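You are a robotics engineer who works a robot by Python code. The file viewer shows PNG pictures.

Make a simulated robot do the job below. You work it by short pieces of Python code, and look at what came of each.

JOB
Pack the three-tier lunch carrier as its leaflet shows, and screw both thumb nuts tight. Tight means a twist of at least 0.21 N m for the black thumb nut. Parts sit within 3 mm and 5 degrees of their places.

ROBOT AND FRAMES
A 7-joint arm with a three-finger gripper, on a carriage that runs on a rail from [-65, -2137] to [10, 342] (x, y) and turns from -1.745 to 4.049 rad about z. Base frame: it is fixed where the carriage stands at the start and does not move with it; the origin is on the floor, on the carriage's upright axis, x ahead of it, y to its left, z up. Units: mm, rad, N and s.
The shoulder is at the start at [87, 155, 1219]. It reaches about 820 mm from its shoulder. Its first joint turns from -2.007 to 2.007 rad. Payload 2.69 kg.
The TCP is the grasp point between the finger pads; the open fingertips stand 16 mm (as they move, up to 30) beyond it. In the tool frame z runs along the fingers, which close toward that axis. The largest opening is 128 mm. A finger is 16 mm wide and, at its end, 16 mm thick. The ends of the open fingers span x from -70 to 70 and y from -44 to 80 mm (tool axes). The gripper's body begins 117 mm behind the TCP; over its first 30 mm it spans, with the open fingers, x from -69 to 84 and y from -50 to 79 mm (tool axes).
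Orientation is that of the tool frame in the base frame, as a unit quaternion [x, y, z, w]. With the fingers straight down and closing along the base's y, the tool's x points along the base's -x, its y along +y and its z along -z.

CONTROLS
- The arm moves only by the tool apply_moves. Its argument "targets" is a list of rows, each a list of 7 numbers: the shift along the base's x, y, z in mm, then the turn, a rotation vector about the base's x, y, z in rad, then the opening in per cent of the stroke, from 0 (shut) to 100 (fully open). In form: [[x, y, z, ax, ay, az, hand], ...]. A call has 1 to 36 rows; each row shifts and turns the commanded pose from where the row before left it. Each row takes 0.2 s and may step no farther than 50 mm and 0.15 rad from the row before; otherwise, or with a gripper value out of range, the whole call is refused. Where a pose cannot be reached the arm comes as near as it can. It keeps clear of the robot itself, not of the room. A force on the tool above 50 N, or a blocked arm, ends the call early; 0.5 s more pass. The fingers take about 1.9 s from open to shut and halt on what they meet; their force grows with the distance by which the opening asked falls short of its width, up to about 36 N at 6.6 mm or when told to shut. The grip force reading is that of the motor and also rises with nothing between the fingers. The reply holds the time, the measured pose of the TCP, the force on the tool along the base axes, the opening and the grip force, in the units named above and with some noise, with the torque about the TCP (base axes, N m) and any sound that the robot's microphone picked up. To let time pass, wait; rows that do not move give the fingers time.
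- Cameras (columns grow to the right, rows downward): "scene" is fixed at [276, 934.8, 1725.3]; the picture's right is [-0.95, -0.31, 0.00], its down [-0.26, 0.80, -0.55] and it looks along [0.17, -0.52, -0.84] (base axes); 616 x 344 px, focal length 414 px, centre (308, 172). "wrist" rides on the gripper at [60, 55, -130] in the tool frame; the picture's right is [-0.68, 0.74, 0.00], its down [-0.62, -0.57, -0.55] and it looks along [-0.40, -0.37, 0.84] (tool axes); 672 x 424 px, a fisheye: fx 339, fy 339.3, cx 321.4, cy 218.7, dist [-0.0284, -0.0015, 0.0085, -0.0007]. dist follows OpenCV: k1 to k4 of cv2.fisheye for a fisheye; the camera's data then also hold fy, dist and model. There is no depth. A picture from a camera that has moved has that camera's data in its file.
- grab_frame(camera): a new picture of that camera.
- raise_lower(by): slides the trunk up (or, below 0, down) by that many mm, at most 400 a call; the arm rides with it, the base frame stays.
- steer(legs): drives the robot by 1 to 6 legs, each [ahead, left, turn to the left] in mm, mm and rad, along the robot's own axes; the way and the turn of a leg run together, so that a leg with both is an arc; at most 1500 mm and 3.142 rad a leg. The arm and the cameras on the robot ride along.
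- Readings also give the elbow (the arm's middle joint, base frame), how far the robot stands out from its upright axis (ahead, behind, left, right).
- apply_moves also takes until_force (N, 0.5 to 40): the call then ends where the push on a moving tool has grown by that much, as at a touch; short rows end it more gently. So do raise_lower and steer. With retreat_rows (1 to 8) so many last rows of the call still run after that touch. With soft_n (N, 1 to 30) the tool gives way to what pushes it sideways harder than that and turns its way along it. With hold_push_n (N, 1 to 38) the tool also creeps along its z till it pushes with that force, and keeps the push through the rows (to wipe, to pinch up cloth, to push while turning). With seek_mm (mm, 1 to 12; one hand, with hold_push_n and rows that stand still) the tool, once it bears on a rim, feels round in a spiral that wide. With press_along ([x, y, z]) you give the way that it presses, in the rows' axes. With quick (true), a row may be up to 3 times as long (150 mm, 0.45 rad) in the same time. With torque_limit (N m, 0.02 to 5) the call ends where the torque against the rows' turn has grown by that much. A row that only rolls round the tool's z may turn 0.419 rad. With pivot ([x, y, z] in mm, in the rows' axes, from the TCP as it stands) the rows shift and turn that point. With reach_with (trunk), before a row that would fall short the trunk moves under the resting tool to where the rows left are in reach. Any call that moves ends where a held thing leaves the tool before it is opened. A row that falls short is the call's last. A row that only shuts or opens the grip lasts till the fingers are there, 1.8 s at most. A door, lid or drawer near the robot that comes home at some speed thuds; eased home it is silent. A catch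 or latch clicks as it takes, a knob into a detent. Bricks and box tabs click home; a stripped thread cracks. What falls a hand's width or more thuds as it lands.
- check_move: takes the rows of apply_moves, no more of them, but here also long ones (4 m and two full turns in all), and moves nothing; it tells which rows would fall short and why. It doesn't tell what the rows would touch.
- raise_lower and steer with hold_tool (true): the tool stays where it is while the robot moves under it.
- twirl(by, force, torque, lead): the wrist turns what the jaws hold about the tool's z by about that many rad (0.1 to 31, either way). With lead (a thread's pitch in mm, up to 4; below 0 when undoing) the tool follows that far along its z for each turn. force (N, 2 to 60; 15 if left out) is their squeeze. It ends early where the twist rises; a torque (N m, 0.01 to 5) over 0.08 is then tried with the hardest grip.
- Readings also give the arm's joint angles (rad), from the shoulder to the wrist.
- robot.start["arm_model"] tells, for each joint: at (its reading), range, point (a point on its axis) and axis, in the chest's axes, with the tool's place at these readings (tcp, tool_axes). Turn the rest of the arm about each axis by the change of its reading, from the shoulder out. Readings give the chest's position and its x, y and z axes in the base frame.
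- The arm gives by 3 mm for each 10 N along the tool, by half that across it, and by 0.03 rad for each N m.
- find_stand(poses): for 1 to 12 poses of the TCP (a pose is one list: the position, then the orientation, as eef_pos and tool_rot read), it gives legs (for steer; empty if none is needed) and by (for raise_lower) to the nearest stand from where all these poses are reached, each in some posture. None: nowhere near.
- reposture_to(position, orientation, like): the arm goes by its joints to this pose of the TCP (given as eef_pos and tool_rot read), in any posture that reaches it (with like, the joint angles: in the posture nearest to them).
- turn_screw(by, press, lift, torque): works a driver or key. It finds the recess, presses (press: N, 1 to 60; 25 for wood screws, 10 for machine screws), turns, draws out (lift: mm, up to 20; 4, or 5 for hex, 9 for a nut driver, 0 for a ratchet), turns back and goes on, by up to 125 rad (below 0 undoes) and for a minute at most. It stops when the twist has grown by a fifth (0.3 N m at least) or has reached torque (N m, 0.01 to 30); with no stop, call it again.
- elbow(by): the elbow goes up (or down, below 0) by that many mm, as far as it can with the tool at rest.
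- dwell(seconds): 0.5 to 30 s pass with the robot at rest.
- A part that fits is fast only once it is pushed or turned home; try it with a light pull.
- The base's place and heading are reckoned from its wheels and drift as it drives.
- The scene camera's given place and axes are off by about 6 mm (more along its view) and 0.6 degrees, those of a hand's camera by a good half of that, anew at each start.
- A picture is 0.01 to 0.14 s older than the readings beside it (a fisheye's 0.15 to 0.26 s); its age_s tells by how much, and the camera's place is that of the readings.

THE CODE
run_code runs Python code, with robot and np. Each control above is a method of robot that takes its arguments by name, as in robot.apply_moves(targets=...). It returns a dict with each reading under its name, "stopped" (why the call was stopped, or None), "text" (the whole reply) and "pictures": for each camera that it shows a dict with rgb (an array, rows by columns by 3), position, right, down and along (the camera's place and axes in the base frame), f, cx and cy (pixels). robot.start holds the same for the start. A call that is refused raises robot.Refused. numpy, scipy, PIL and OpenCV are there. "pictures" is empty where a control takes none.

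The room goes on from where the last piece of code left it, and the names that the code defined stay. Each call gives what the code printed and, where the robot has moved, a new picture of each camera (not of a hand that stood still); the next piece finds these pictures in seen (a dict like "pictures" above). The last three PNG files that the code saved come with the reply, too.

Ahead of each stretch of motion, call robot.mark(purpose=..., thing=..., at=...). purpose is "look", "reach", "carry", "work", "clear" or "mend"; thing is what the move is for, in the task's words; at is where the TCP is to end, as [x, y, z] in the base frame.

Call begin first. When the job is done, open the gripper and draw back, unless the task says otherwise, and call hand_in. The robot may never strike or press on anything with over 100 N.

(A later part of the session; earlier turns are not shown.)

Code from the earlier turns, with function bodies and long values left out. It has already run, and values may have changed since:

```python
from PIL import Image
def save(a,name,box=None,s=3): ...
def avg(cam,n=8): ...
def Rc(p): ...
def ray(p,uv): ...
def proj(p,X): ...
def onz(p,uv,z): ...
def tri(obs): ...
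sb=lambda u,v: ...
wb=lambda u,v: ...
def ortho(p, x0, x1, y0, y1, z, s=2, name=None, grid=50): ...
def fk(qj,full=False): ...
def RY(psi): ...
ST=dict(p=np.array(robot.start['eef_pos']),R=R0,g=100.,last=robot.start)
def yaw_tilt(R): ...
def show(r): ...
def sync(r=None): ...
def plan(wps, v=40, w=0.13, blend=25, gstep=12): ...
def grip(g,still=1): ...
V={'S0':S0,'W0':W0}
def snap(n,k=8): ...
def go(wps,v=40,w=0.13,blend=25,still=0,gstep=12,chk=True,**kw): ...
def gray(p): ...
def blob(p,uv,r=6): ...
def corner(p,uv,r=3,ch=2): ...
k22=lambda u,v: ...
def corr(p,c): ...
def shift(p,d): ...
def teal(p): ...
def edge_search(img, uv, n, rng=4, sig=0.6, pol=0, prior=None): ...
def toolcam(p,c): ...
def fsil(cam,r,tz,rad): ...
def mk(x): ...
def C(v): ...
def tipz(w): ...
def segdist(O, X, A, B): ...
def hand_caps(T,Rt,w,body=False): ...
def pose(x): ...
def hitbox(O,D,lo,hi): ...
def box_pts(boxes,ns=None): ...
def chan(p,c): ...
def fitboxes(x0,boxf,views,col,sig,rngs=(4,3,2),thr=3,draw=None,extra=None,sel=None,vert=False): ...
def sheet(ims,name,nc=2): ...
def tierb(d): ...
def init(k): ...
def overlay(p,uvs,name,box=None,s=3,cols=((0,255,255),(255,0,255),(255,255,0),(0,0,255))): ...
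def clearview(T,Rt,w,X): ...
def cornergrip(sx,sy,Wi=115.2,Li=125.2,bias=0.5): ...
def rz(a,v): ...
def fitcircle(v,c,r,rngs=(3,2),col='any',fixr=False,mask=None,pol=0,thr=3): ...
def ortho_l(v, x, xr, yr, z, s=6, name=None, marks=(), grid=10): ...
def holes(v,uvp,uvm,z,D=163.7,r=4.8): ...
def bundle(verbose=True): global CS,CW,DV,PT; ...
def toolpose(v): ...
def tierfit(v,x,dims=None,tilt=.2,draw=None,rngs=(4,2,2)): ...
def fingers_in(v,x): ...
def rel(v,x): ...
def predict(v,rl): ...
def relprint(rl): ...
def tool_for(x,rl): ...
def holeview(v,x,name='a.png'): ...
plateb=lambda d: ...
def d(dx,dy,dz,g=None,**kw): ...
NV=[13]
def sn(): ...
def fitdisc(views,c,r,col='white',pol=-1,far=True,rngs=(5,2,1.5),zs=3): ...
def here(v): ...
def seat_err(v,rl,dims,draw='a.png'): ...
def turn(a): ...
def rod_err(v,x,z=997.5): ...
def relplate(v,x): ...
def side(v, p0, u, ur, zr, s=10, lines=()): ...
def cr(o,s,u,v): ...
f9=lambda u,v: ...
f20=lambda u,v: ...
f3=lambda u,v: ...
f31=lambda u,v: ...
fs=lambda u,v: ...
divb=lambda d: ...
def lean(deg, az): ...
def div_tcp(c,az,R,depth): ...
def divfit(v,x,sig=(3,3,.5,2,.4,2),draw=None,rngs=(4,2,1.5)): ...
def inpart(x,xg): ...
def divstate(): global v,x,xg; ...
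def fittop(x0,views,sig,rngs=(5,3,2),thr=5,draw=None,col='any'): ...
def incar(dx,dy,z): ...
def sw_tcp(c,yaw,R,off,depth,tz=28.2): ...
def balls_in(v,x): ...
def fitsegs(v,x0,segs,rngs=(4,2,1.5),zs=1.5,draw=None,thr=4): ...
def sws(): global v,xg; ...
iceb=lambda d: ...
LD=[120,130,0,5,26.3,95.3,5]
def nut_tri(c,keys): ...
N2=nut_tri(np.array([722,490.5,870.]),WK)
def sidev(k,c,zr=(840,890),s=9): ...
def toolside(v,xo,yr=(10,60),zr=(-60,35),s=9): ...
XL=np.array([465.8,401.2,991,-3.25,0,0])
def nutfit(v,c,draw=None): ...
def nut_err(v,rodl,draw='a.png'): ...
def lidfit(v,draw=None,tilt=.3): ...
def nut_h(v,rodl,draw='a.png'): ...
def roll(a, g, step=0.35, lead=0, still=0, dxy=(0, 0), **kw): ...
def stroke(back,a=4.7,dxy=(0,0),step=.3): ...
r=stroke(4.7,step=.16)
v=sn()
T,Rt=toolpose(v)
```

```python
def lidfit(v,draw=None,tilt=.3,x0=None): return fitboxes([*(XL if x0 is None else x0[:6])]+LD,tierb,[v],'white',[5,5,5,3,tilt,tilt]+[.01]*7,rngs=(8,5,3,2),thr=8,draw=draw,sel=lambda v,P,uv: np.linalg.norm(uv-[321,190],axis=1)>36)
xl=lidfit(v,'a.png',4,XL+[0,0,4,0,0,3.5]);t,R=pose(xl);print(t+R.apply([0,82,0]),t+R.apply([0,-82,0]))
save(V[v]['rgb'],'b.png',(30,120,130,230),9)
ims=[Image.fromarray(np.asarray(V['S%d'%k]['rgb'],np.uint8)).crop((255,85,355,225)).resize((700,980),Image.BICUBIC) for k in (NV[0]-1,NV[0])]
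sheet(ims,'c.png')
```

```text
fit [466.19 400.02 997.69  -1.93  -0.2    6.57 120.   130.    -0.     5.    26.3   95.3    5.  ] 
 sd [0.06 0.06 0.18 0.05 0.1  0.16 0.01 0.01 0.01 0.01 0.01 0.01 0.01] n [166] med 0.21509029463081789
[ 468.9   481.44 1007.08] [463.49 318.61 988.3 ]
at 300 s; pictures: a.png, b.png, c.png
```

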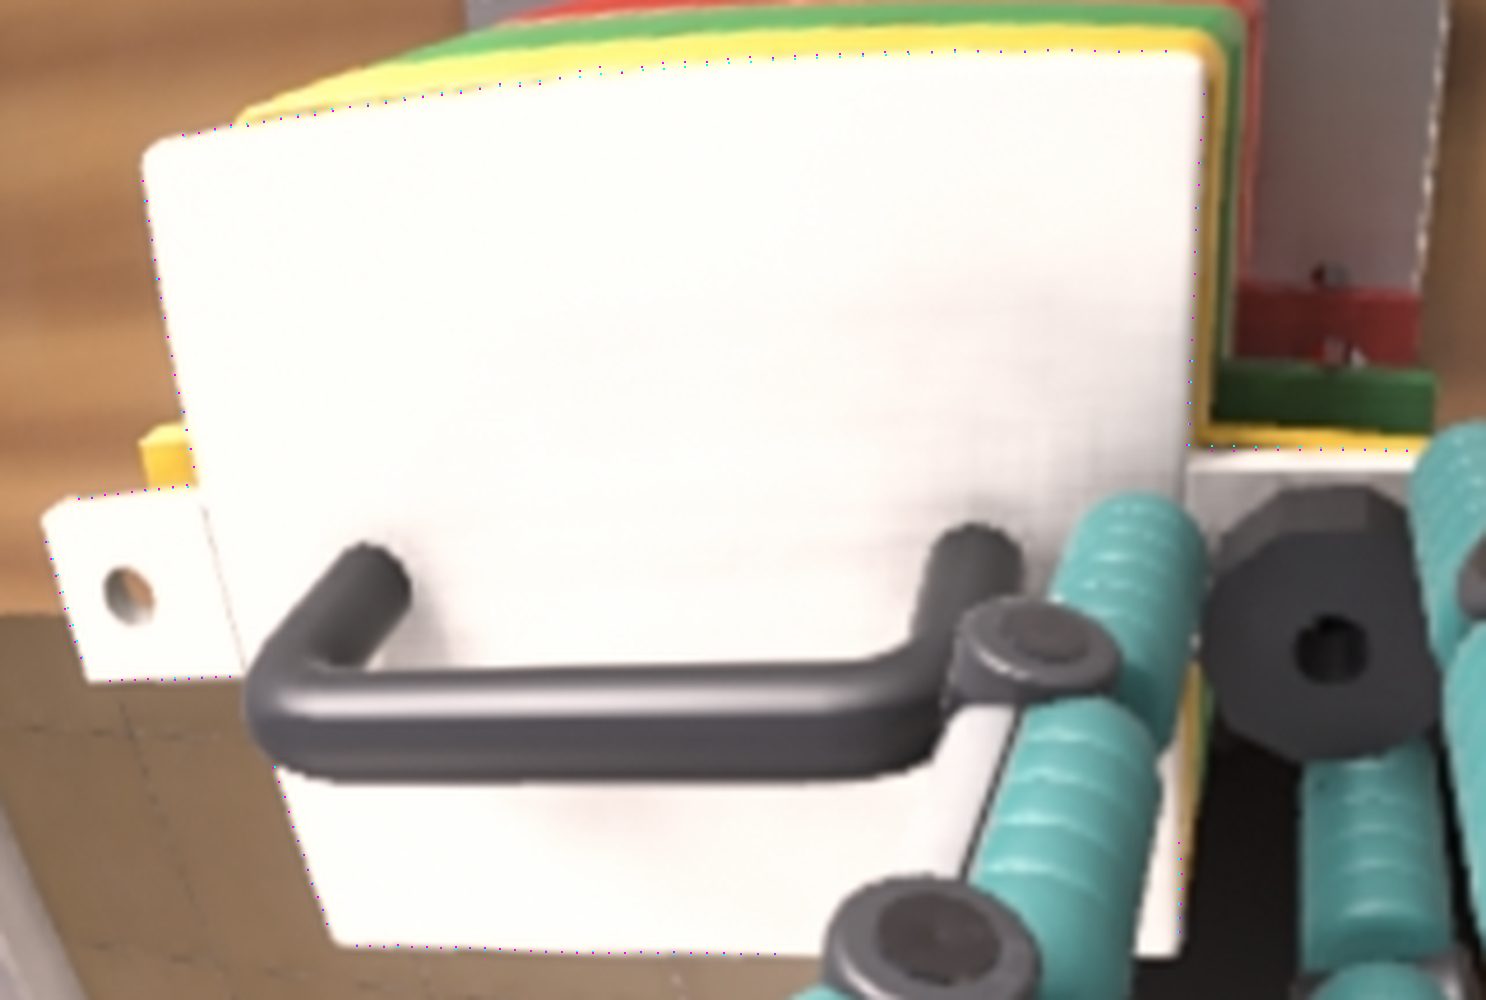

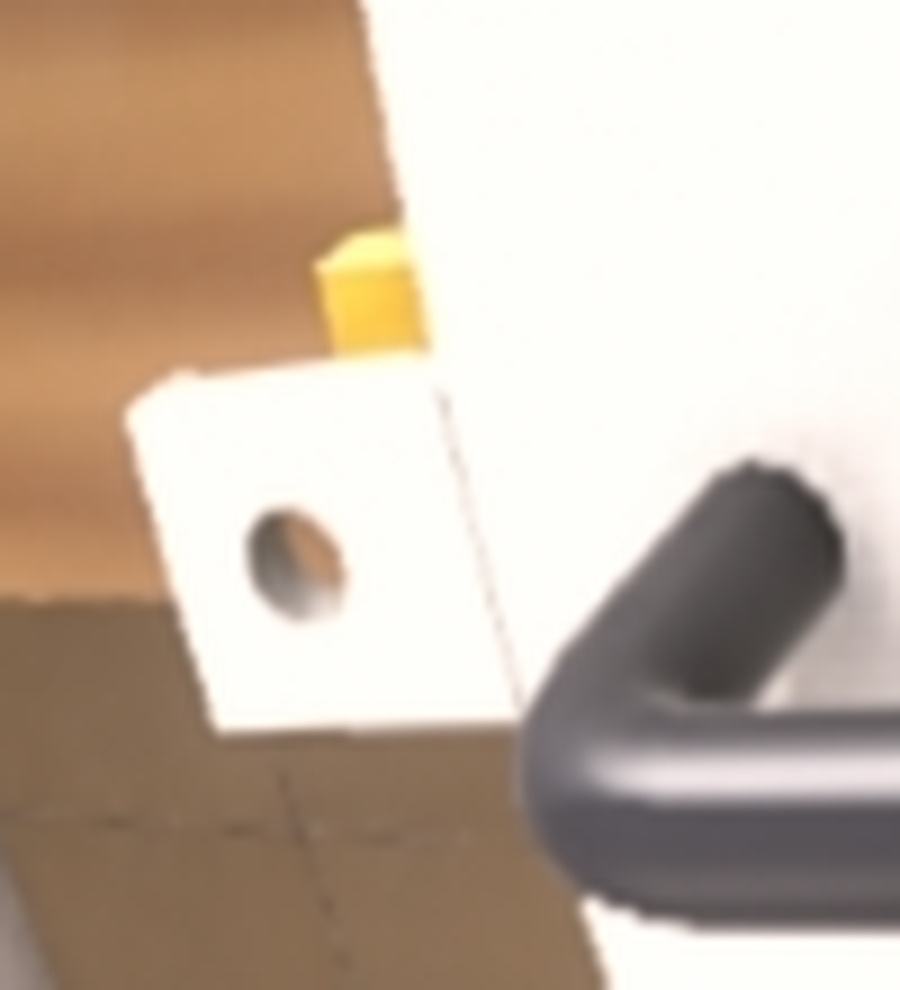

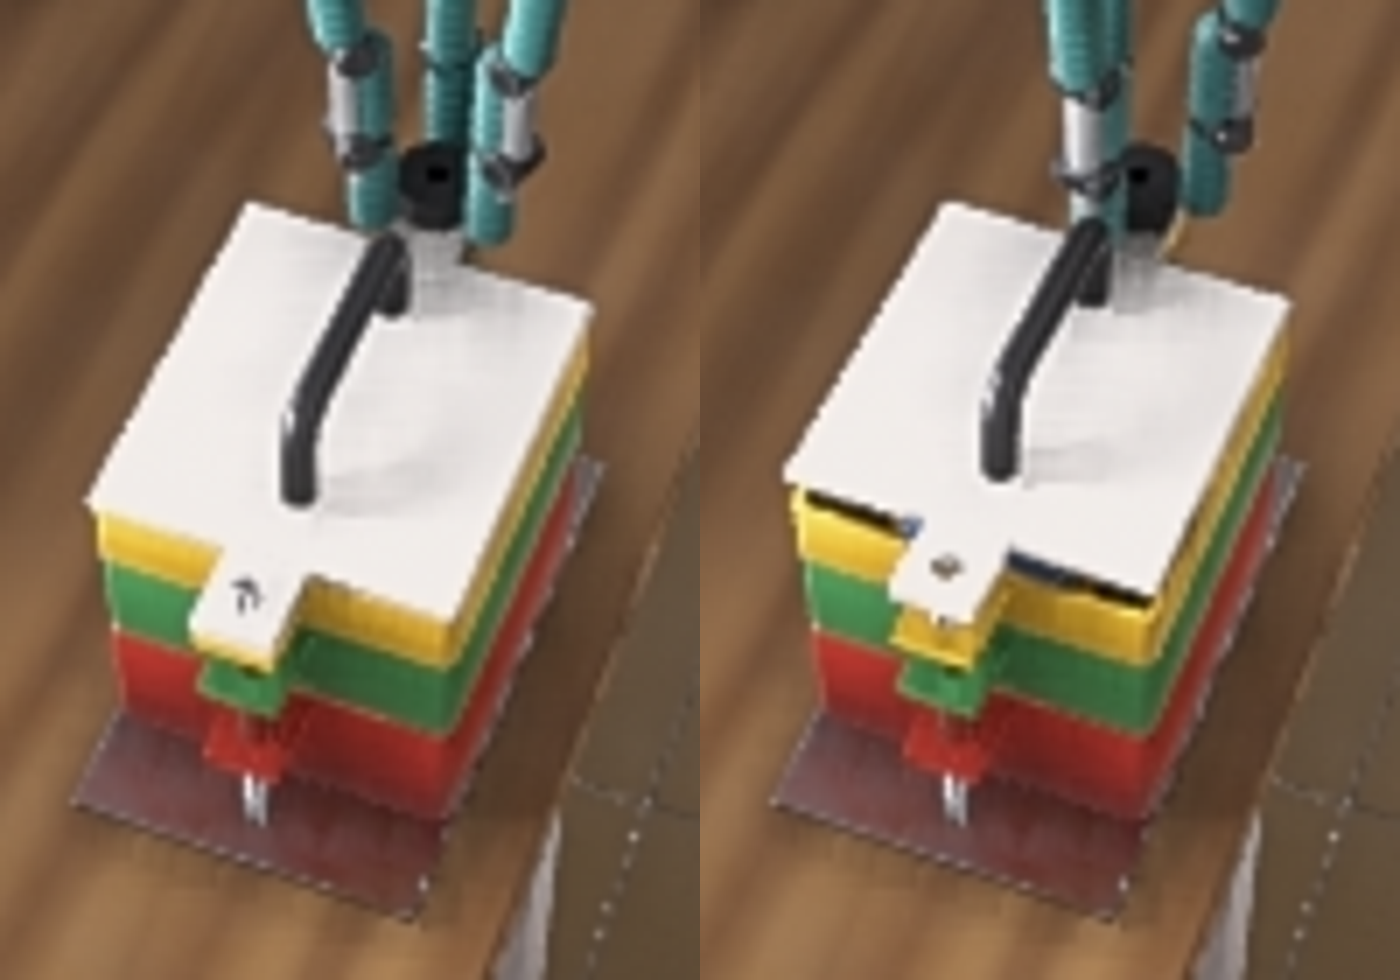

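```python
robot.mark(purpose='mend',thing='first thumb nut',at=[462,318.5,1026])
r=roll(-2.2,19.8,step=.16,lead=1.25,still=2)
v=sn(); xl=lidfit(v,'a.png',4,XL+[0,0,3,0,0,3]);t,R=pose(xl);print(t+R.apply([0,82,0]),t+R.apply([0,-82,0]))
def scenes(ks,name='c.png'): sheet([Image.fromarray(np.asarray(V['S%d'%k]['rgb'],np.uint8)).crop((255,85,355,225)).resize((700,980),Image.BICUBIC) for k in ks],name)
scenes([NV[0]-1,NV[0]])
```

```text
t 303.8 pos [462.1, 317.9, 1026.0] cmd [ 462.1  317.9 1026. ] yaw,ry,rx [-9.29  0.34  0.03] F [-1.4, -0.7, 1.8] M [0.0, 0.07, -0.06] w 29.4 ff 17.1 stop None
    mean force: [-2.35, -0.4, 2.53]
    joint angles: [-0.276, 0.524, 0.307, 2.396, -0.134, 0.513, -0.216]
    joints allow a turn about the tool's z of: [3.491, -3.142]
fit [466.04 401.17 993.42  -2.7    0.37   3.04 120.   130.    -0.     5.    26.3   95.3    5.  ] 
 sd [0.08 0.11 0.2  0.07 0.27 0.16 0.01 0.01 0.01 0.01 0.01 0.01 0.01] n [110] med 0.11733947809797159
[469.92 482.96 997.77] [462.16 319.37 989.07]
at 304 s; pictures: scene, wrist, a.png, c.png
```

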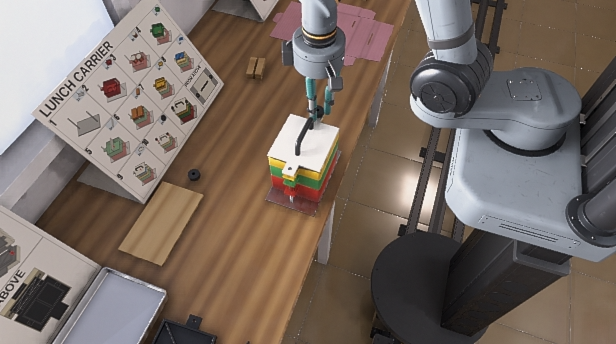

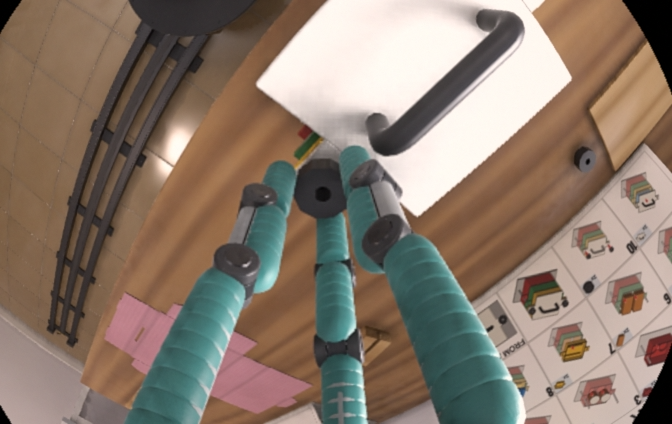

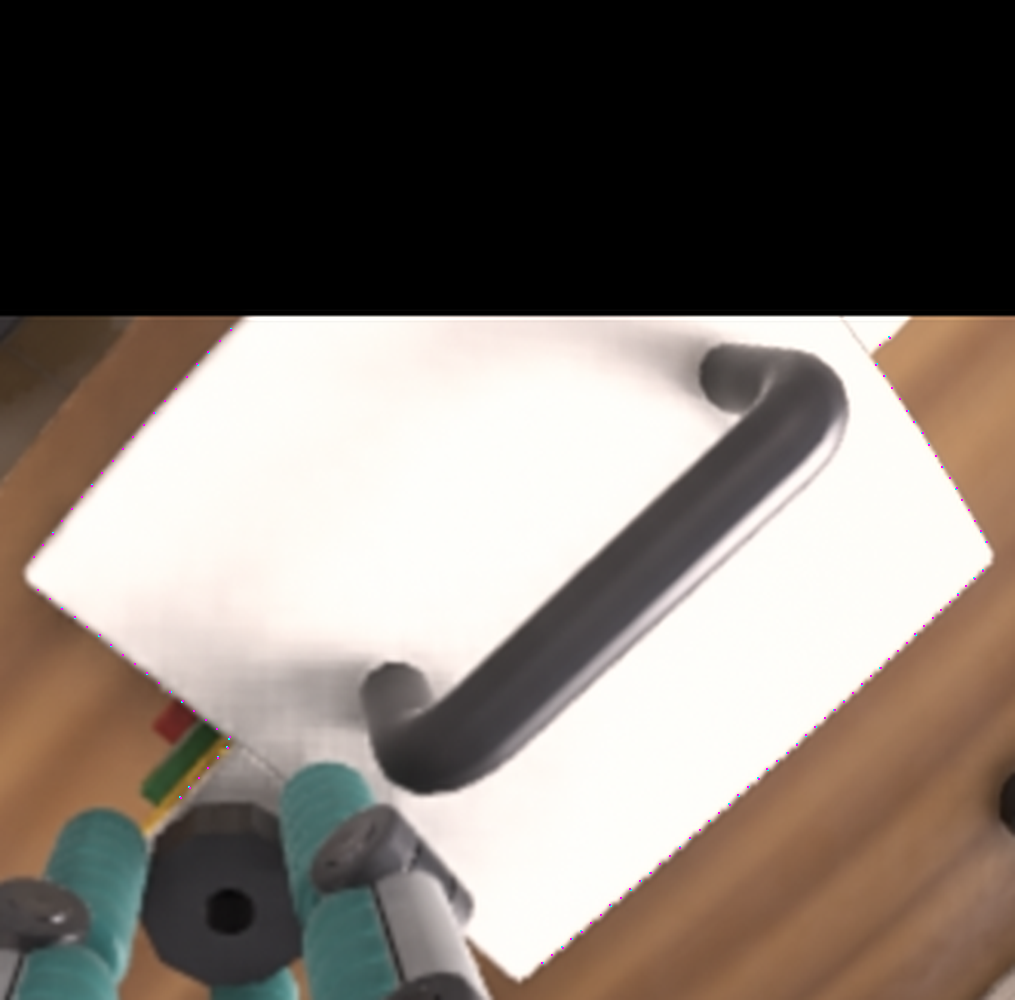

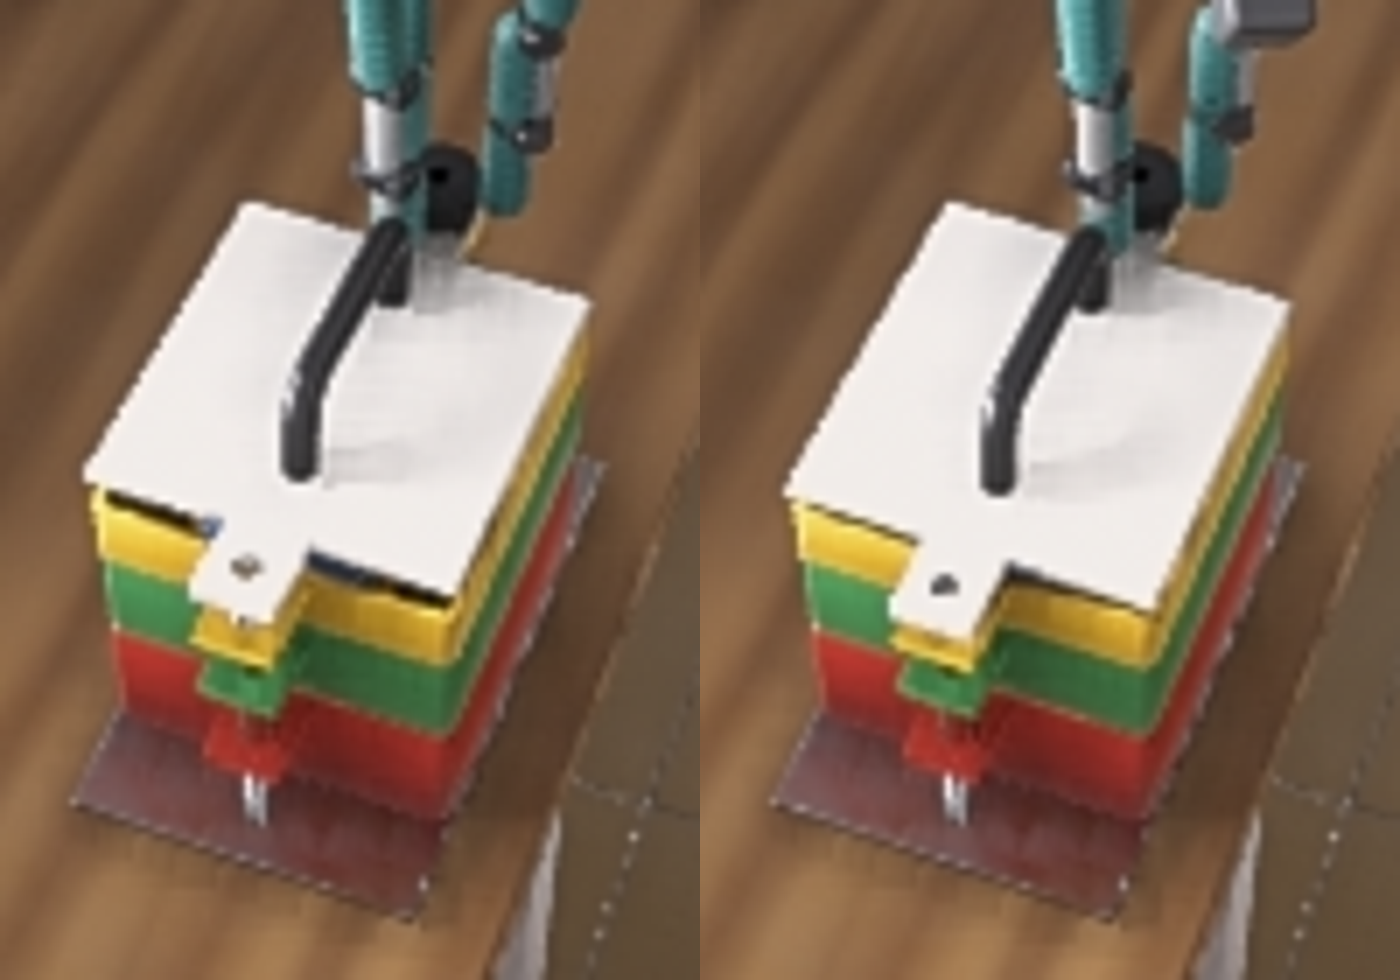

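```python
r=roll(-1.9,19.8,step=.2,lead=1.25,still=2)
v=sn(); xl=lidfit(v,'a.png',4);t,R=pose(xl);print(t+R.apply([0,82,0]),t+R.apply([0,-82,0]))
scenes([84,NV[0]])
```

```text
t 306.5 pos [462.0, 318.6, 1026.1] cmd [ 462.   318.6 1026.1] yaw,ry,rx [99.65 -0.19 -0.31] F [0.1, -2.7, 3.0] M [0.01, 0.04, 0.01] w 29.4 ff 17.2 stop None
    mean force: [0.65, -1.87, 3.21]
    joint angles: [0.035, 0.014, 0.271, 2.463, -0.131, 0.469, -1.901]
    joints allow a turn about the tool's z of: [5.236, -1.222]
fit [464.34 402.56 990.09  -2.71   0.36  -0.2  120.   130.    -0.     5.    26.3   95.3    5.  ] 
 sd [0.06 0.3  0.23 0.08 0.35 0.27 0.01 0.01 0.01 0.01 0.01 0.01 0.01] n [83] med 0.1103184369762108
[468.2  484.47 989.81] [460.47 320.66 990.38]
at 307 s; pictures: scene, wrist, a.png, c.png
```

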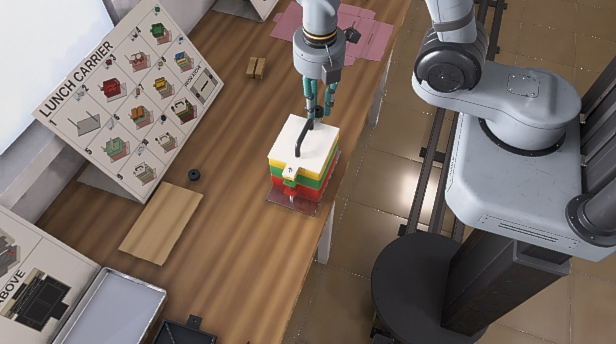

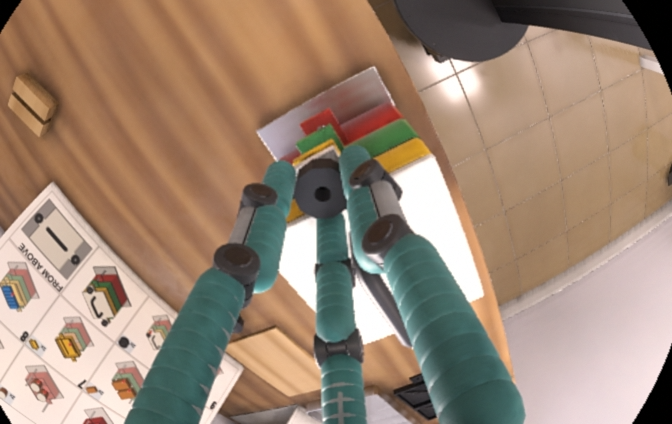

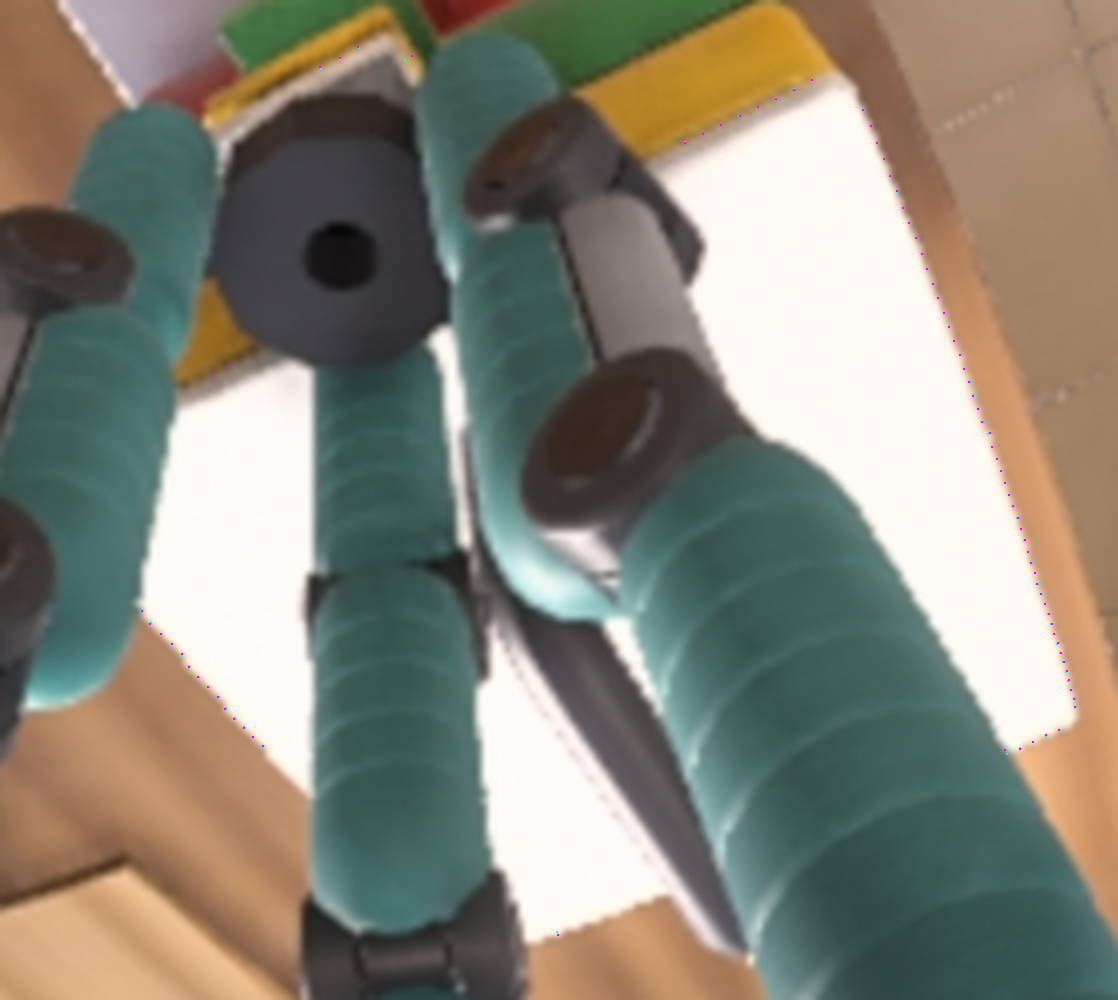

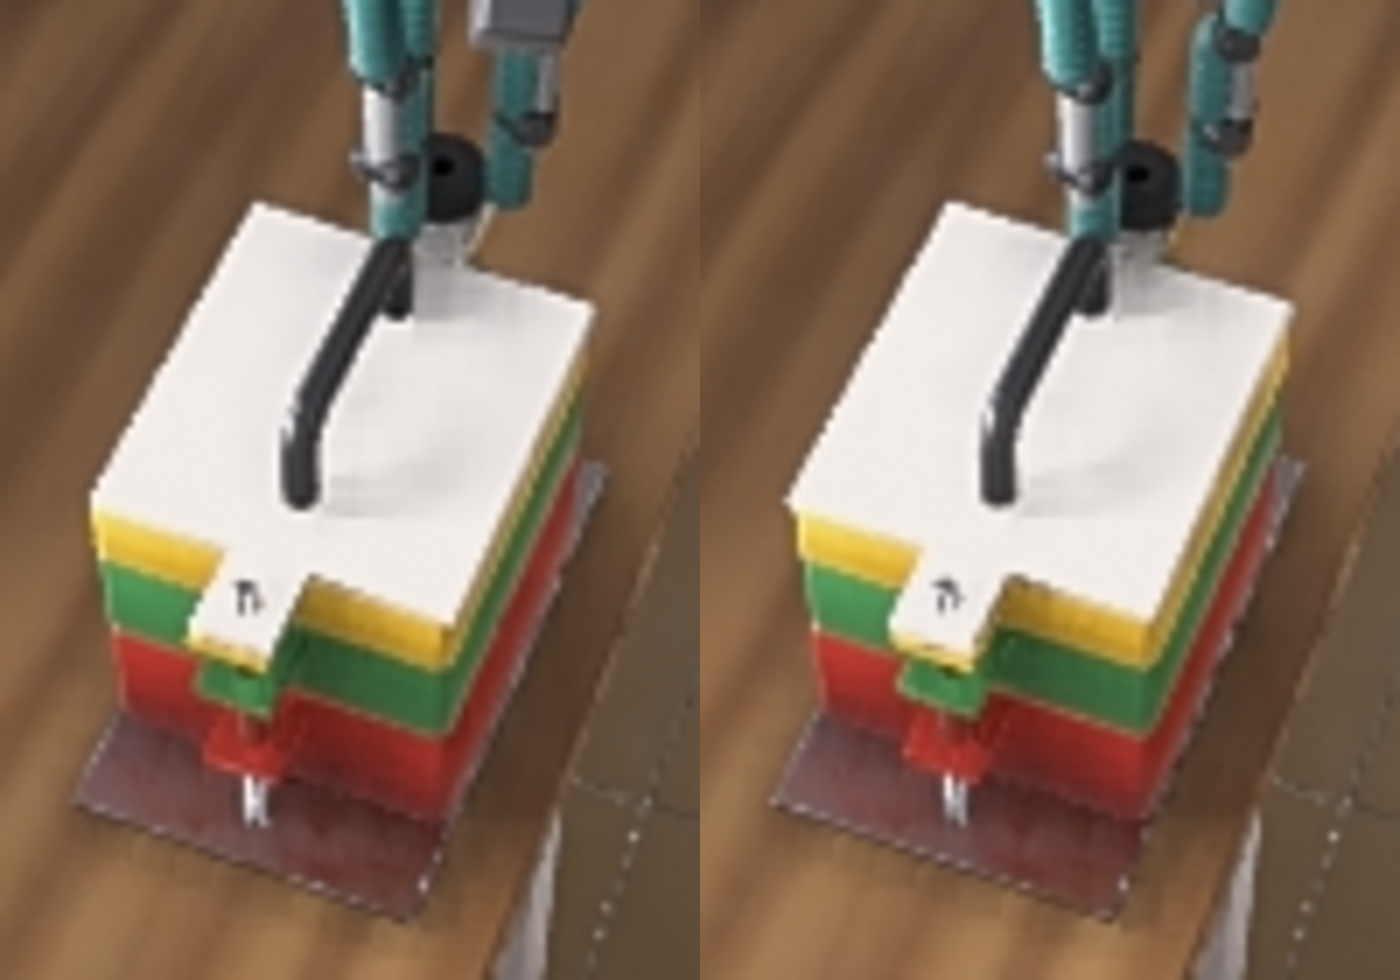

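```python
P1=ST['p'].copy()
robot.mark(purpose='clear',thing='first thumb nut',at=[462,318.5,1068])
r=grip(27.5,1)
Rn=RY(98)
robot.mark(purpose='reach',thing='second thumb nut',at=[722.2,490.2,886])
p0=ST['p'].copy()
go([(p0+[0,0,32],None,27.5),(p0+[28,5,44],None,30),([610,400,1050],Rn,33),([N2[0],N2[1],950],Rn,33),([N2[0],N2[1],908],Rn,33)],v=32,blend=16,still=2)
v=sn(); cc,q=nutfit(v,N2-[0,0,.7],'a.png')
```

```text
t 307.7 pos [462.0, 318.5, 1026.2] cmd [ 462.   318.6 1026.1] yaw,ry,rx [99.98 -0.26 -0.22] F [-0.9, 0.1, -0.9] M [-0.02, -0.01, 0.02] w 35.0 ff 0.1 stop None
    mean force: [-0.16, 0.07, 0.05]
    joint angles: [0.038, 0.012, 0.271, 2.463, -0.129, 0.469, -1.908]
    joints allow a turn about the tool's z of: [5.236, -1.222]
t 311.7 pos [722.5, 489.9, 907.2] cmd [722.21 490.17 908.  ] yaw,ry,rx [97.7  -0.1  -0.24] F [0.2, 0.6, -0.3] M [-0.02, 0.01, -0.01] w 42.4 ff 0.1 stop None
    mean force: [0.15, -0.08, -0.23]
    joint angles: [-0.195, -0.047, 1.372, 0.667, -0.367, 1.299, -1.827]
    joints allow a turn about the tool's z of: [5.061, -1.047]
nut [721.93 489.5  869.68] r 4.0522988776629605 in tool [-0.37 -0.04 35.79] base off [-0.01  0.37 -0.  ]
at 312 s; pictures: scene, wrist, a.png
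```

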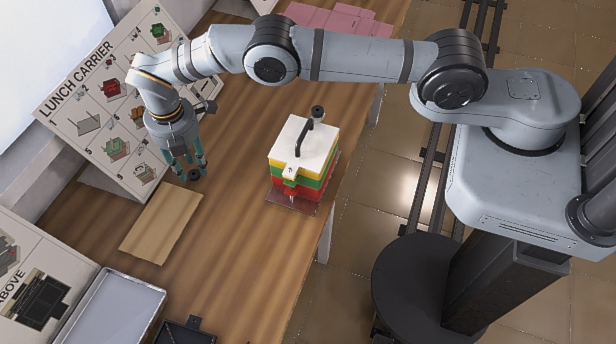

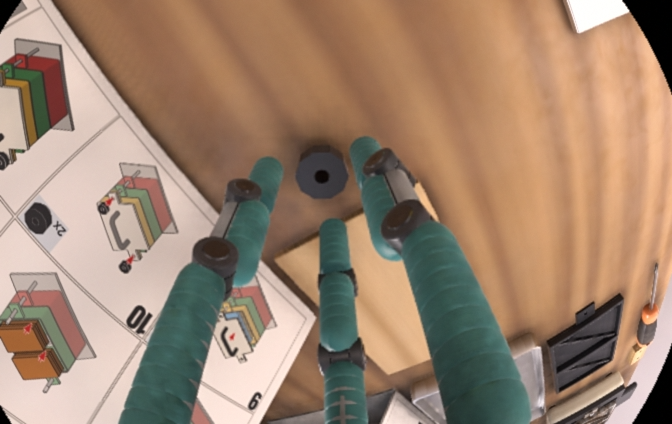

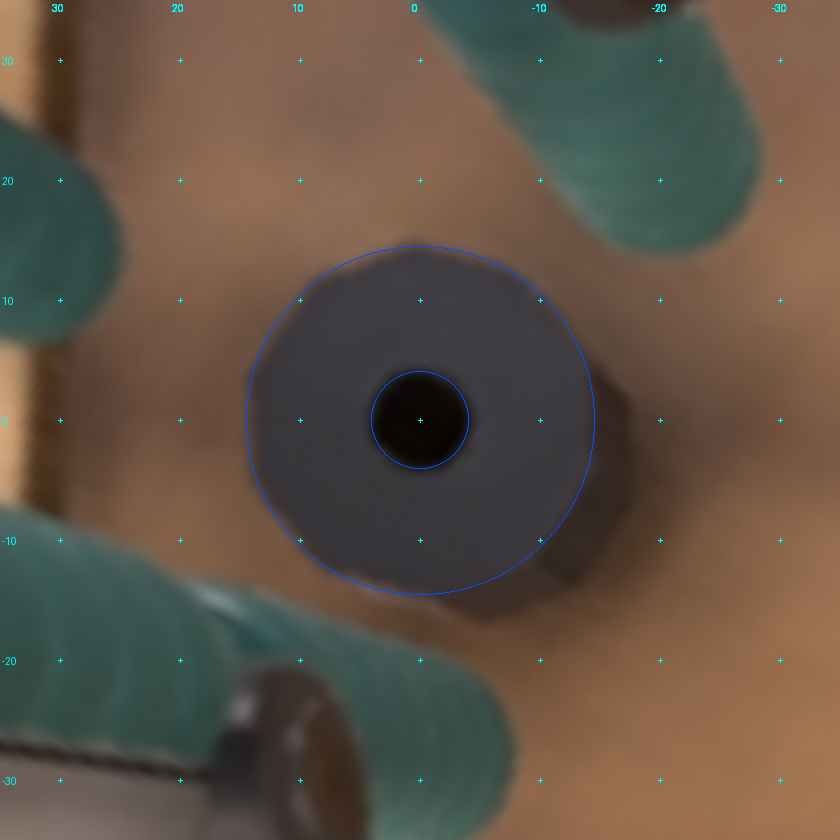

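```python
r=d(0,0,-21,g=30,v=9,still=1); assert not r['stopped']
r=grip(19,2)
v=sn(); cc,q=nutfit(v,cc,'a.png')
```

```text
t 313.0 pos [722.4, 488.1, 885.5] cmd [722.21 490.17 887.  ] yaw,ry,rx [97.7  -0.1  -0.24] F [0.1, 0.9, 0.3] M [0.02, 0.03, -0.03] w 39.1 ff 0.0 stop None
    joint angles: [-0.197, -0.044, 1.433, 0.621, -0.361, 1.281, -1.824]
    joints allow a turn about the tool's z of: [5.061, -1.047]
t 314.2 pos [722.6, 488.1, 885.4] cmd [722.21 490.17 887.  ] yaw,ry,rx [97.7  -0.1  -0.24] F [0.7, 0.2, 0.0] M [0.01, 0.0, 0.02] w 29.1 ff 20.2 stop None
    mean force: [-0.06, 0.06, -0.11]
    joint angles: [-0.197, -0.044, 1.433, 0.62, -0.361, 1.283, -1.826]
    joints allow a turn about the tool's z of: [5.061, -1.047]
nut [722.44 488.76 869.68] r 4.131275004546555 in tool [-0.84  0.2  16.02] base off [-0.32  0.8  -0.  ]
at 314 s; pictures: scene, wrist, a.png
```

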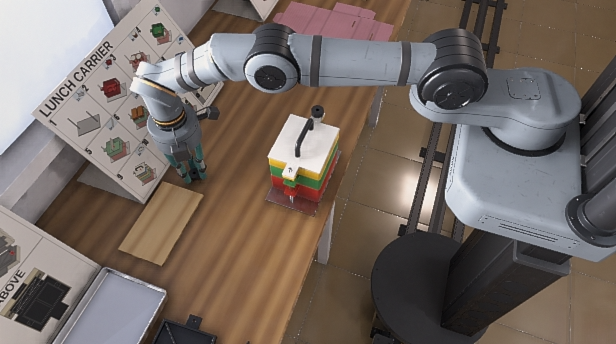

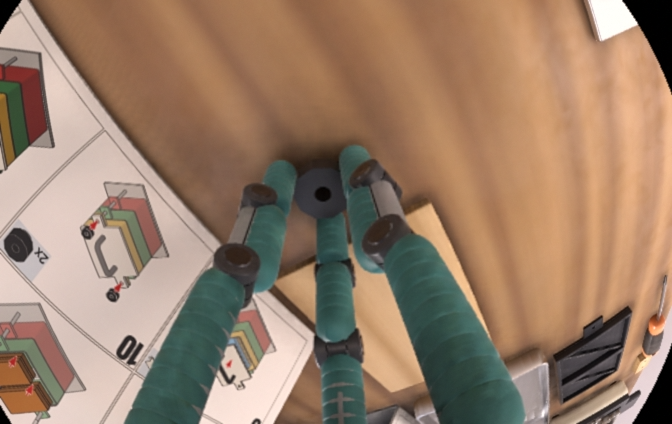

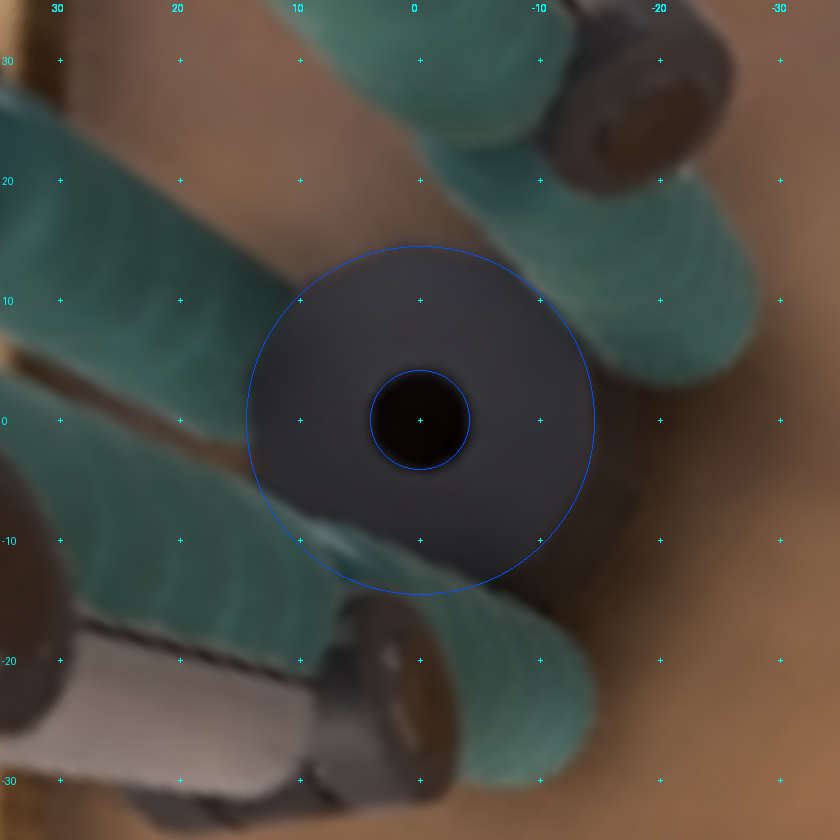

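```python
qn=np.array([-.5,.5,15.2])
robot.mark(purpose='carry',thing='second thumb nut',at=[470.5,483,1031])
p0=ST['p'].copy()
go([(p0+[0,0,42],None,None),([585,486,1066],None,None),([470.3,483,1066],None,None)],v=30,blend=25,still=2)
v=sn(); XL=np.array([465.8,401.6,990.3,-2.8,0,0])
xl=lidfit(v,'a.png',.5)
T,Rt=toolpose(v); cc,q=nutfit(v,T+Rt.apply(qn))
t,R=pose(xl); rod,rr=fitcircle(v,t+R.apply([0,82,9]),2.9,(3,2,1.5),col='dark',pol=-1); print('rod',rod,rr,'in lid',R.inv().apply(rod-t),'nut',T+Rt.apply([q[0],q[1],34]))
ortho_l(v,xl,(-25,25),(57,107),9,16,'b.png',marks=[(0,82,.2),(*R.inv().apply(rod-t)[:2],rr)],grid=0)
```

```text
t 317.6 pos [471.4, 481.7, 1063.5] cmd [ 470.3  483.  1066. ] yaw,ry,rx [97.7  -0.1  -0.24] F [0.3, -0.9, -0.6] M [-0.01, 0.0, 0.01] w 29.1 ff 20.0 stop None
    mean force: [0.07, 0.11, 0.03]
    joint angles: [-0.243, -0.171, 0.237, 2.257, -0.202, 0.754, -1.489]
    joints allow a turn about the tool's z of: [4.887, -1.571]
fit [466.01 400.43 991.08  -2.63   0.34   0.44 120.   130.    -0.     5.    26.3   95.3    5.  ] 
 sd [0.1  0.12 0.27 0.09 0.4  0.19 0.01 0.01 0.01 0.01 0.01 0.01 0.01] n [123] med 0.13204100276014313
nut [ 470.21  481.98 1048.  ] r 4.188399113395135 in tool [-0.54  0.59 15.2 ] base off [-0.66  0.45 -0.  ]
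rod [ 470.58  483.32 1000.71] 4.423921444324752 in lid [ 0.7  83.09  9.  ] nut [ 470.19  481.85 1029.2 ]
at 318 s; pictures: scene, wrist, a.png, b.png
```

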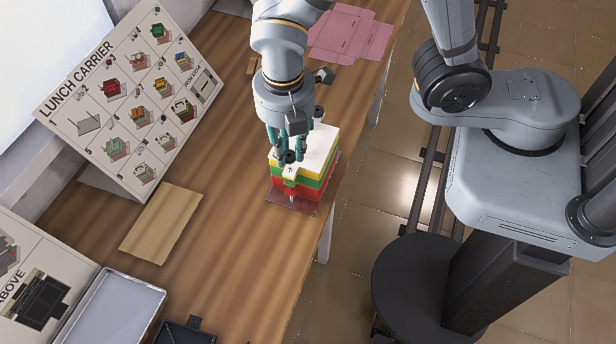

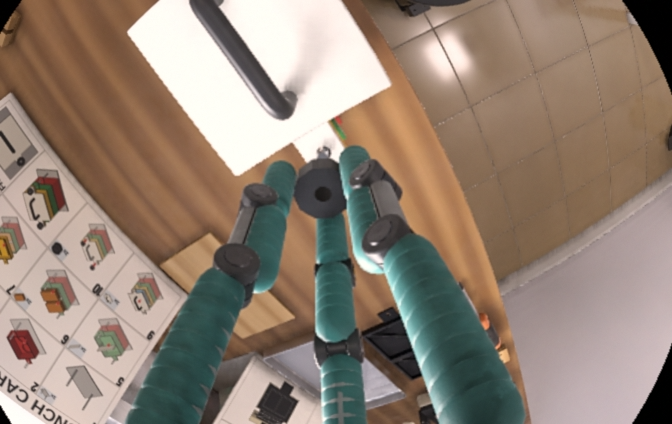

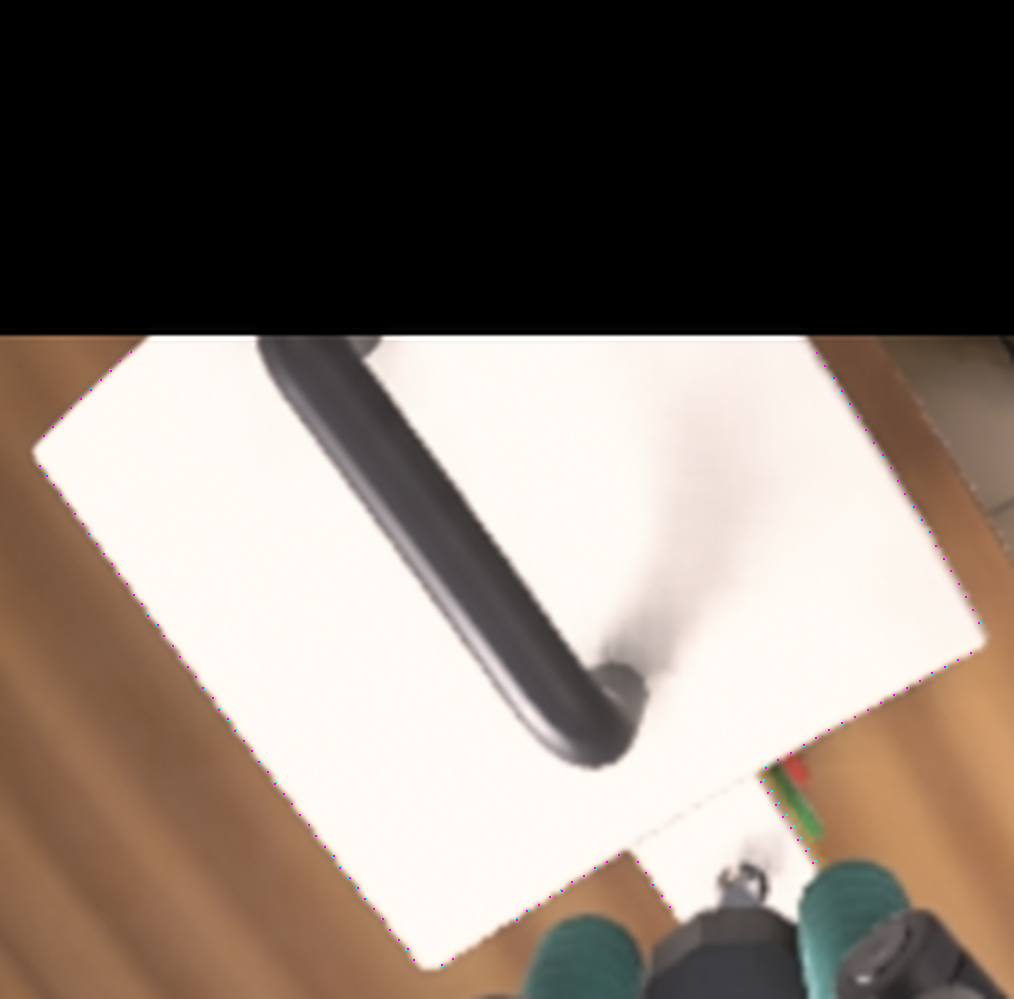

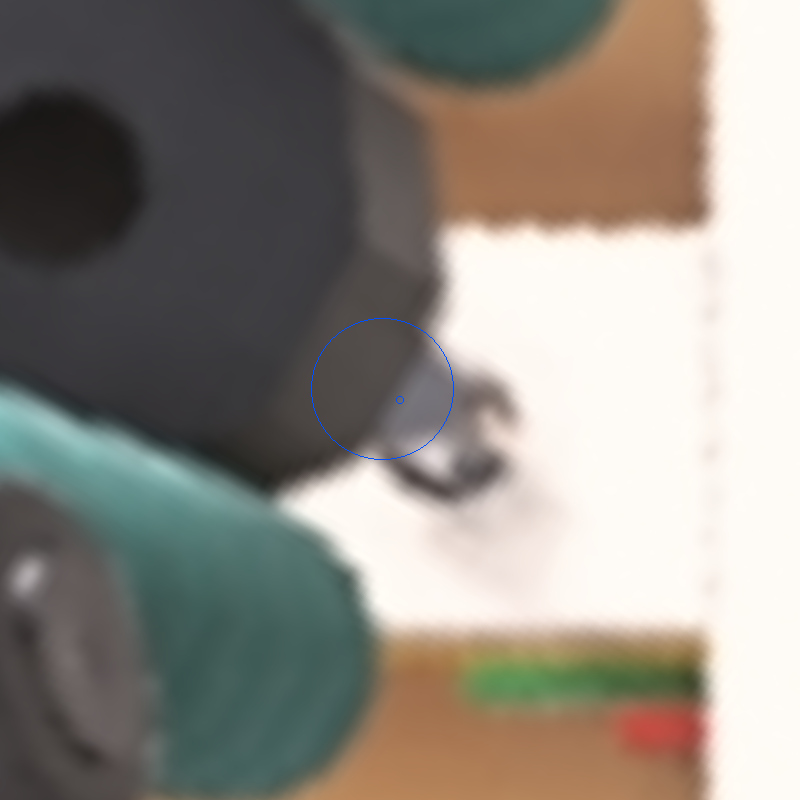

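```python
RP=[0.45,81.7,9]
def nut_err(v,rodl,draw=None):
    xl=lidfit(v,draw);T,Rt=toolpose(v);cc,q=nutfit(v,T+Rt.apply(qn));t,R=pose(xl);rod=t+R.apply(rodl)
    b=T+Rt.apply([q[0],q[1],34]);print('rod - nut bottom',rod-b);return rod-b,xl
d(0,0,-25,v=12,still=2)
v=sn(); e,xl=nut_err(v,RP)
```

```text
t 318.9 pos [469.7, 484.2, 1040.3] cmd [ 470.3  483.  1041. ] yaw,ry,rx [97.95 -0.01 -0.16] F [-0.5, -0.1, 0.3] M [-0.01, 0.01, 0.02] w 29.1 ff 20.3 stop None
    mean force: [0.0, 0.4, -0.28]
    joint angles: [-0.246, -0.169, 0.305, 2.293, -0.169, 0.63, -1.45]
    joints allow a turn about the tool's z of: [4.887, -1.745]
fit [465.98 401.02 991.24  -2.44   0.53   0.81 120.   130.    -0.     5.    26.3   95.3    5.  ] 
 sd [0.12 0.15 0.31 0.1  0.46 0.17 0.01 0.01 0.01 0.01 0.01 0.01 0.01] n [110] med 0.14027480154425653
nut [ 469.77  484.52 1024.12] r 4.093749464112376 in tool [-0.5   0.56 15.2 ] base off [-0.62  0.42 -0.  ]
rod - nut bottom [ 0.2  -1.94 -3.92]
at 319 s; pictures: scene, wrist
```

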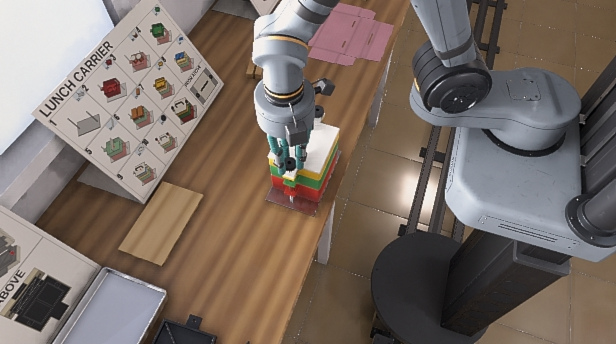

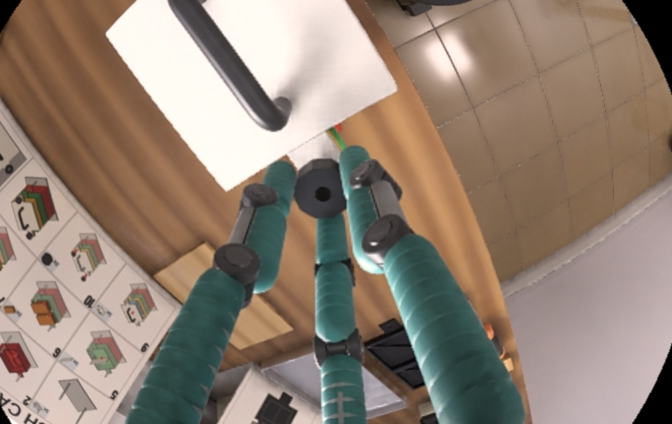

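```python
p0=ST['p'].copy()
r=go([(p0+[0.3,-1.6,-1],None,None),(p0+[0.3,-1.6,-12],None,None)],v=1.5,blend=0.5,until_force=3,still=2)
v=sn(); e,xl=nut_err(v,RP,'a.png'); xl=nut_h(v,RP,None)
```

```text
t 321.3 pos [469.5, 482.8, 1031.4] cmd [ 469.5  482.8 1031.4] yaw,ry,rx [97.87 -0.02 -0.32] F [0.5, 0.3, -0.4] M [0.0, 0.0, -0.03] w 29.1 ff 20.5 stop stopped in row 10: the force on the tool changed by as much as was asked; the commanded pose now lies on the row's line, as far along as the tool got
    joint angles: [-0.244, -0.168, 0.332, 2.306, -0.159, 0.586, -1.44]
    joints allow a turn about the tool's z of: [4.887, -1.745]
    stopped in row 10: the force on the tool changed by as much as was asked; the commanded pose now lies on the row's line, as far along as the tool got
fit [464.89 400.81 990.62  -2.47  -0.07   0.53 120.   130.    -0.     5.    26.3   95.3    5.  ] 
 sd [0.08 0.11 0.18 0.07 0.26 0.16 0.01 0.01 0.01 0.01 0.01 0.01 0.01] n [105] med 0.1555068373527052
nut [ 469.08  482.21 1014.7 ] r 4.125604796808343 in tool [-0.5   0.59 15.2 ] base off [-0.66  0.42 -0.  ]
rod - nut bottom [-0.25  0.24  4.48]
fit [464.89 400.81 990.62  -2.47  -0.07   0.53 120.   130.    -0.     5.    26.3   95.3    5.  ] 
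 sd [0.08 0.11 0.18 0.07 0.26 0.16 0.01 0.01 0.01 0.01 0.01 0.01 0.01] n [105] med 0.1555068373527052
nut top over lid 23.24 side [ 0.25 -0.17] r 4.189995384173725 TCP-rod [ 0.87 -0.52 38.52] axis off [ 0.88 -0.65] tool z [  0.03  -0.36 -57.3 ]
at 321 s; pictures: scene, wrist, a.png
```

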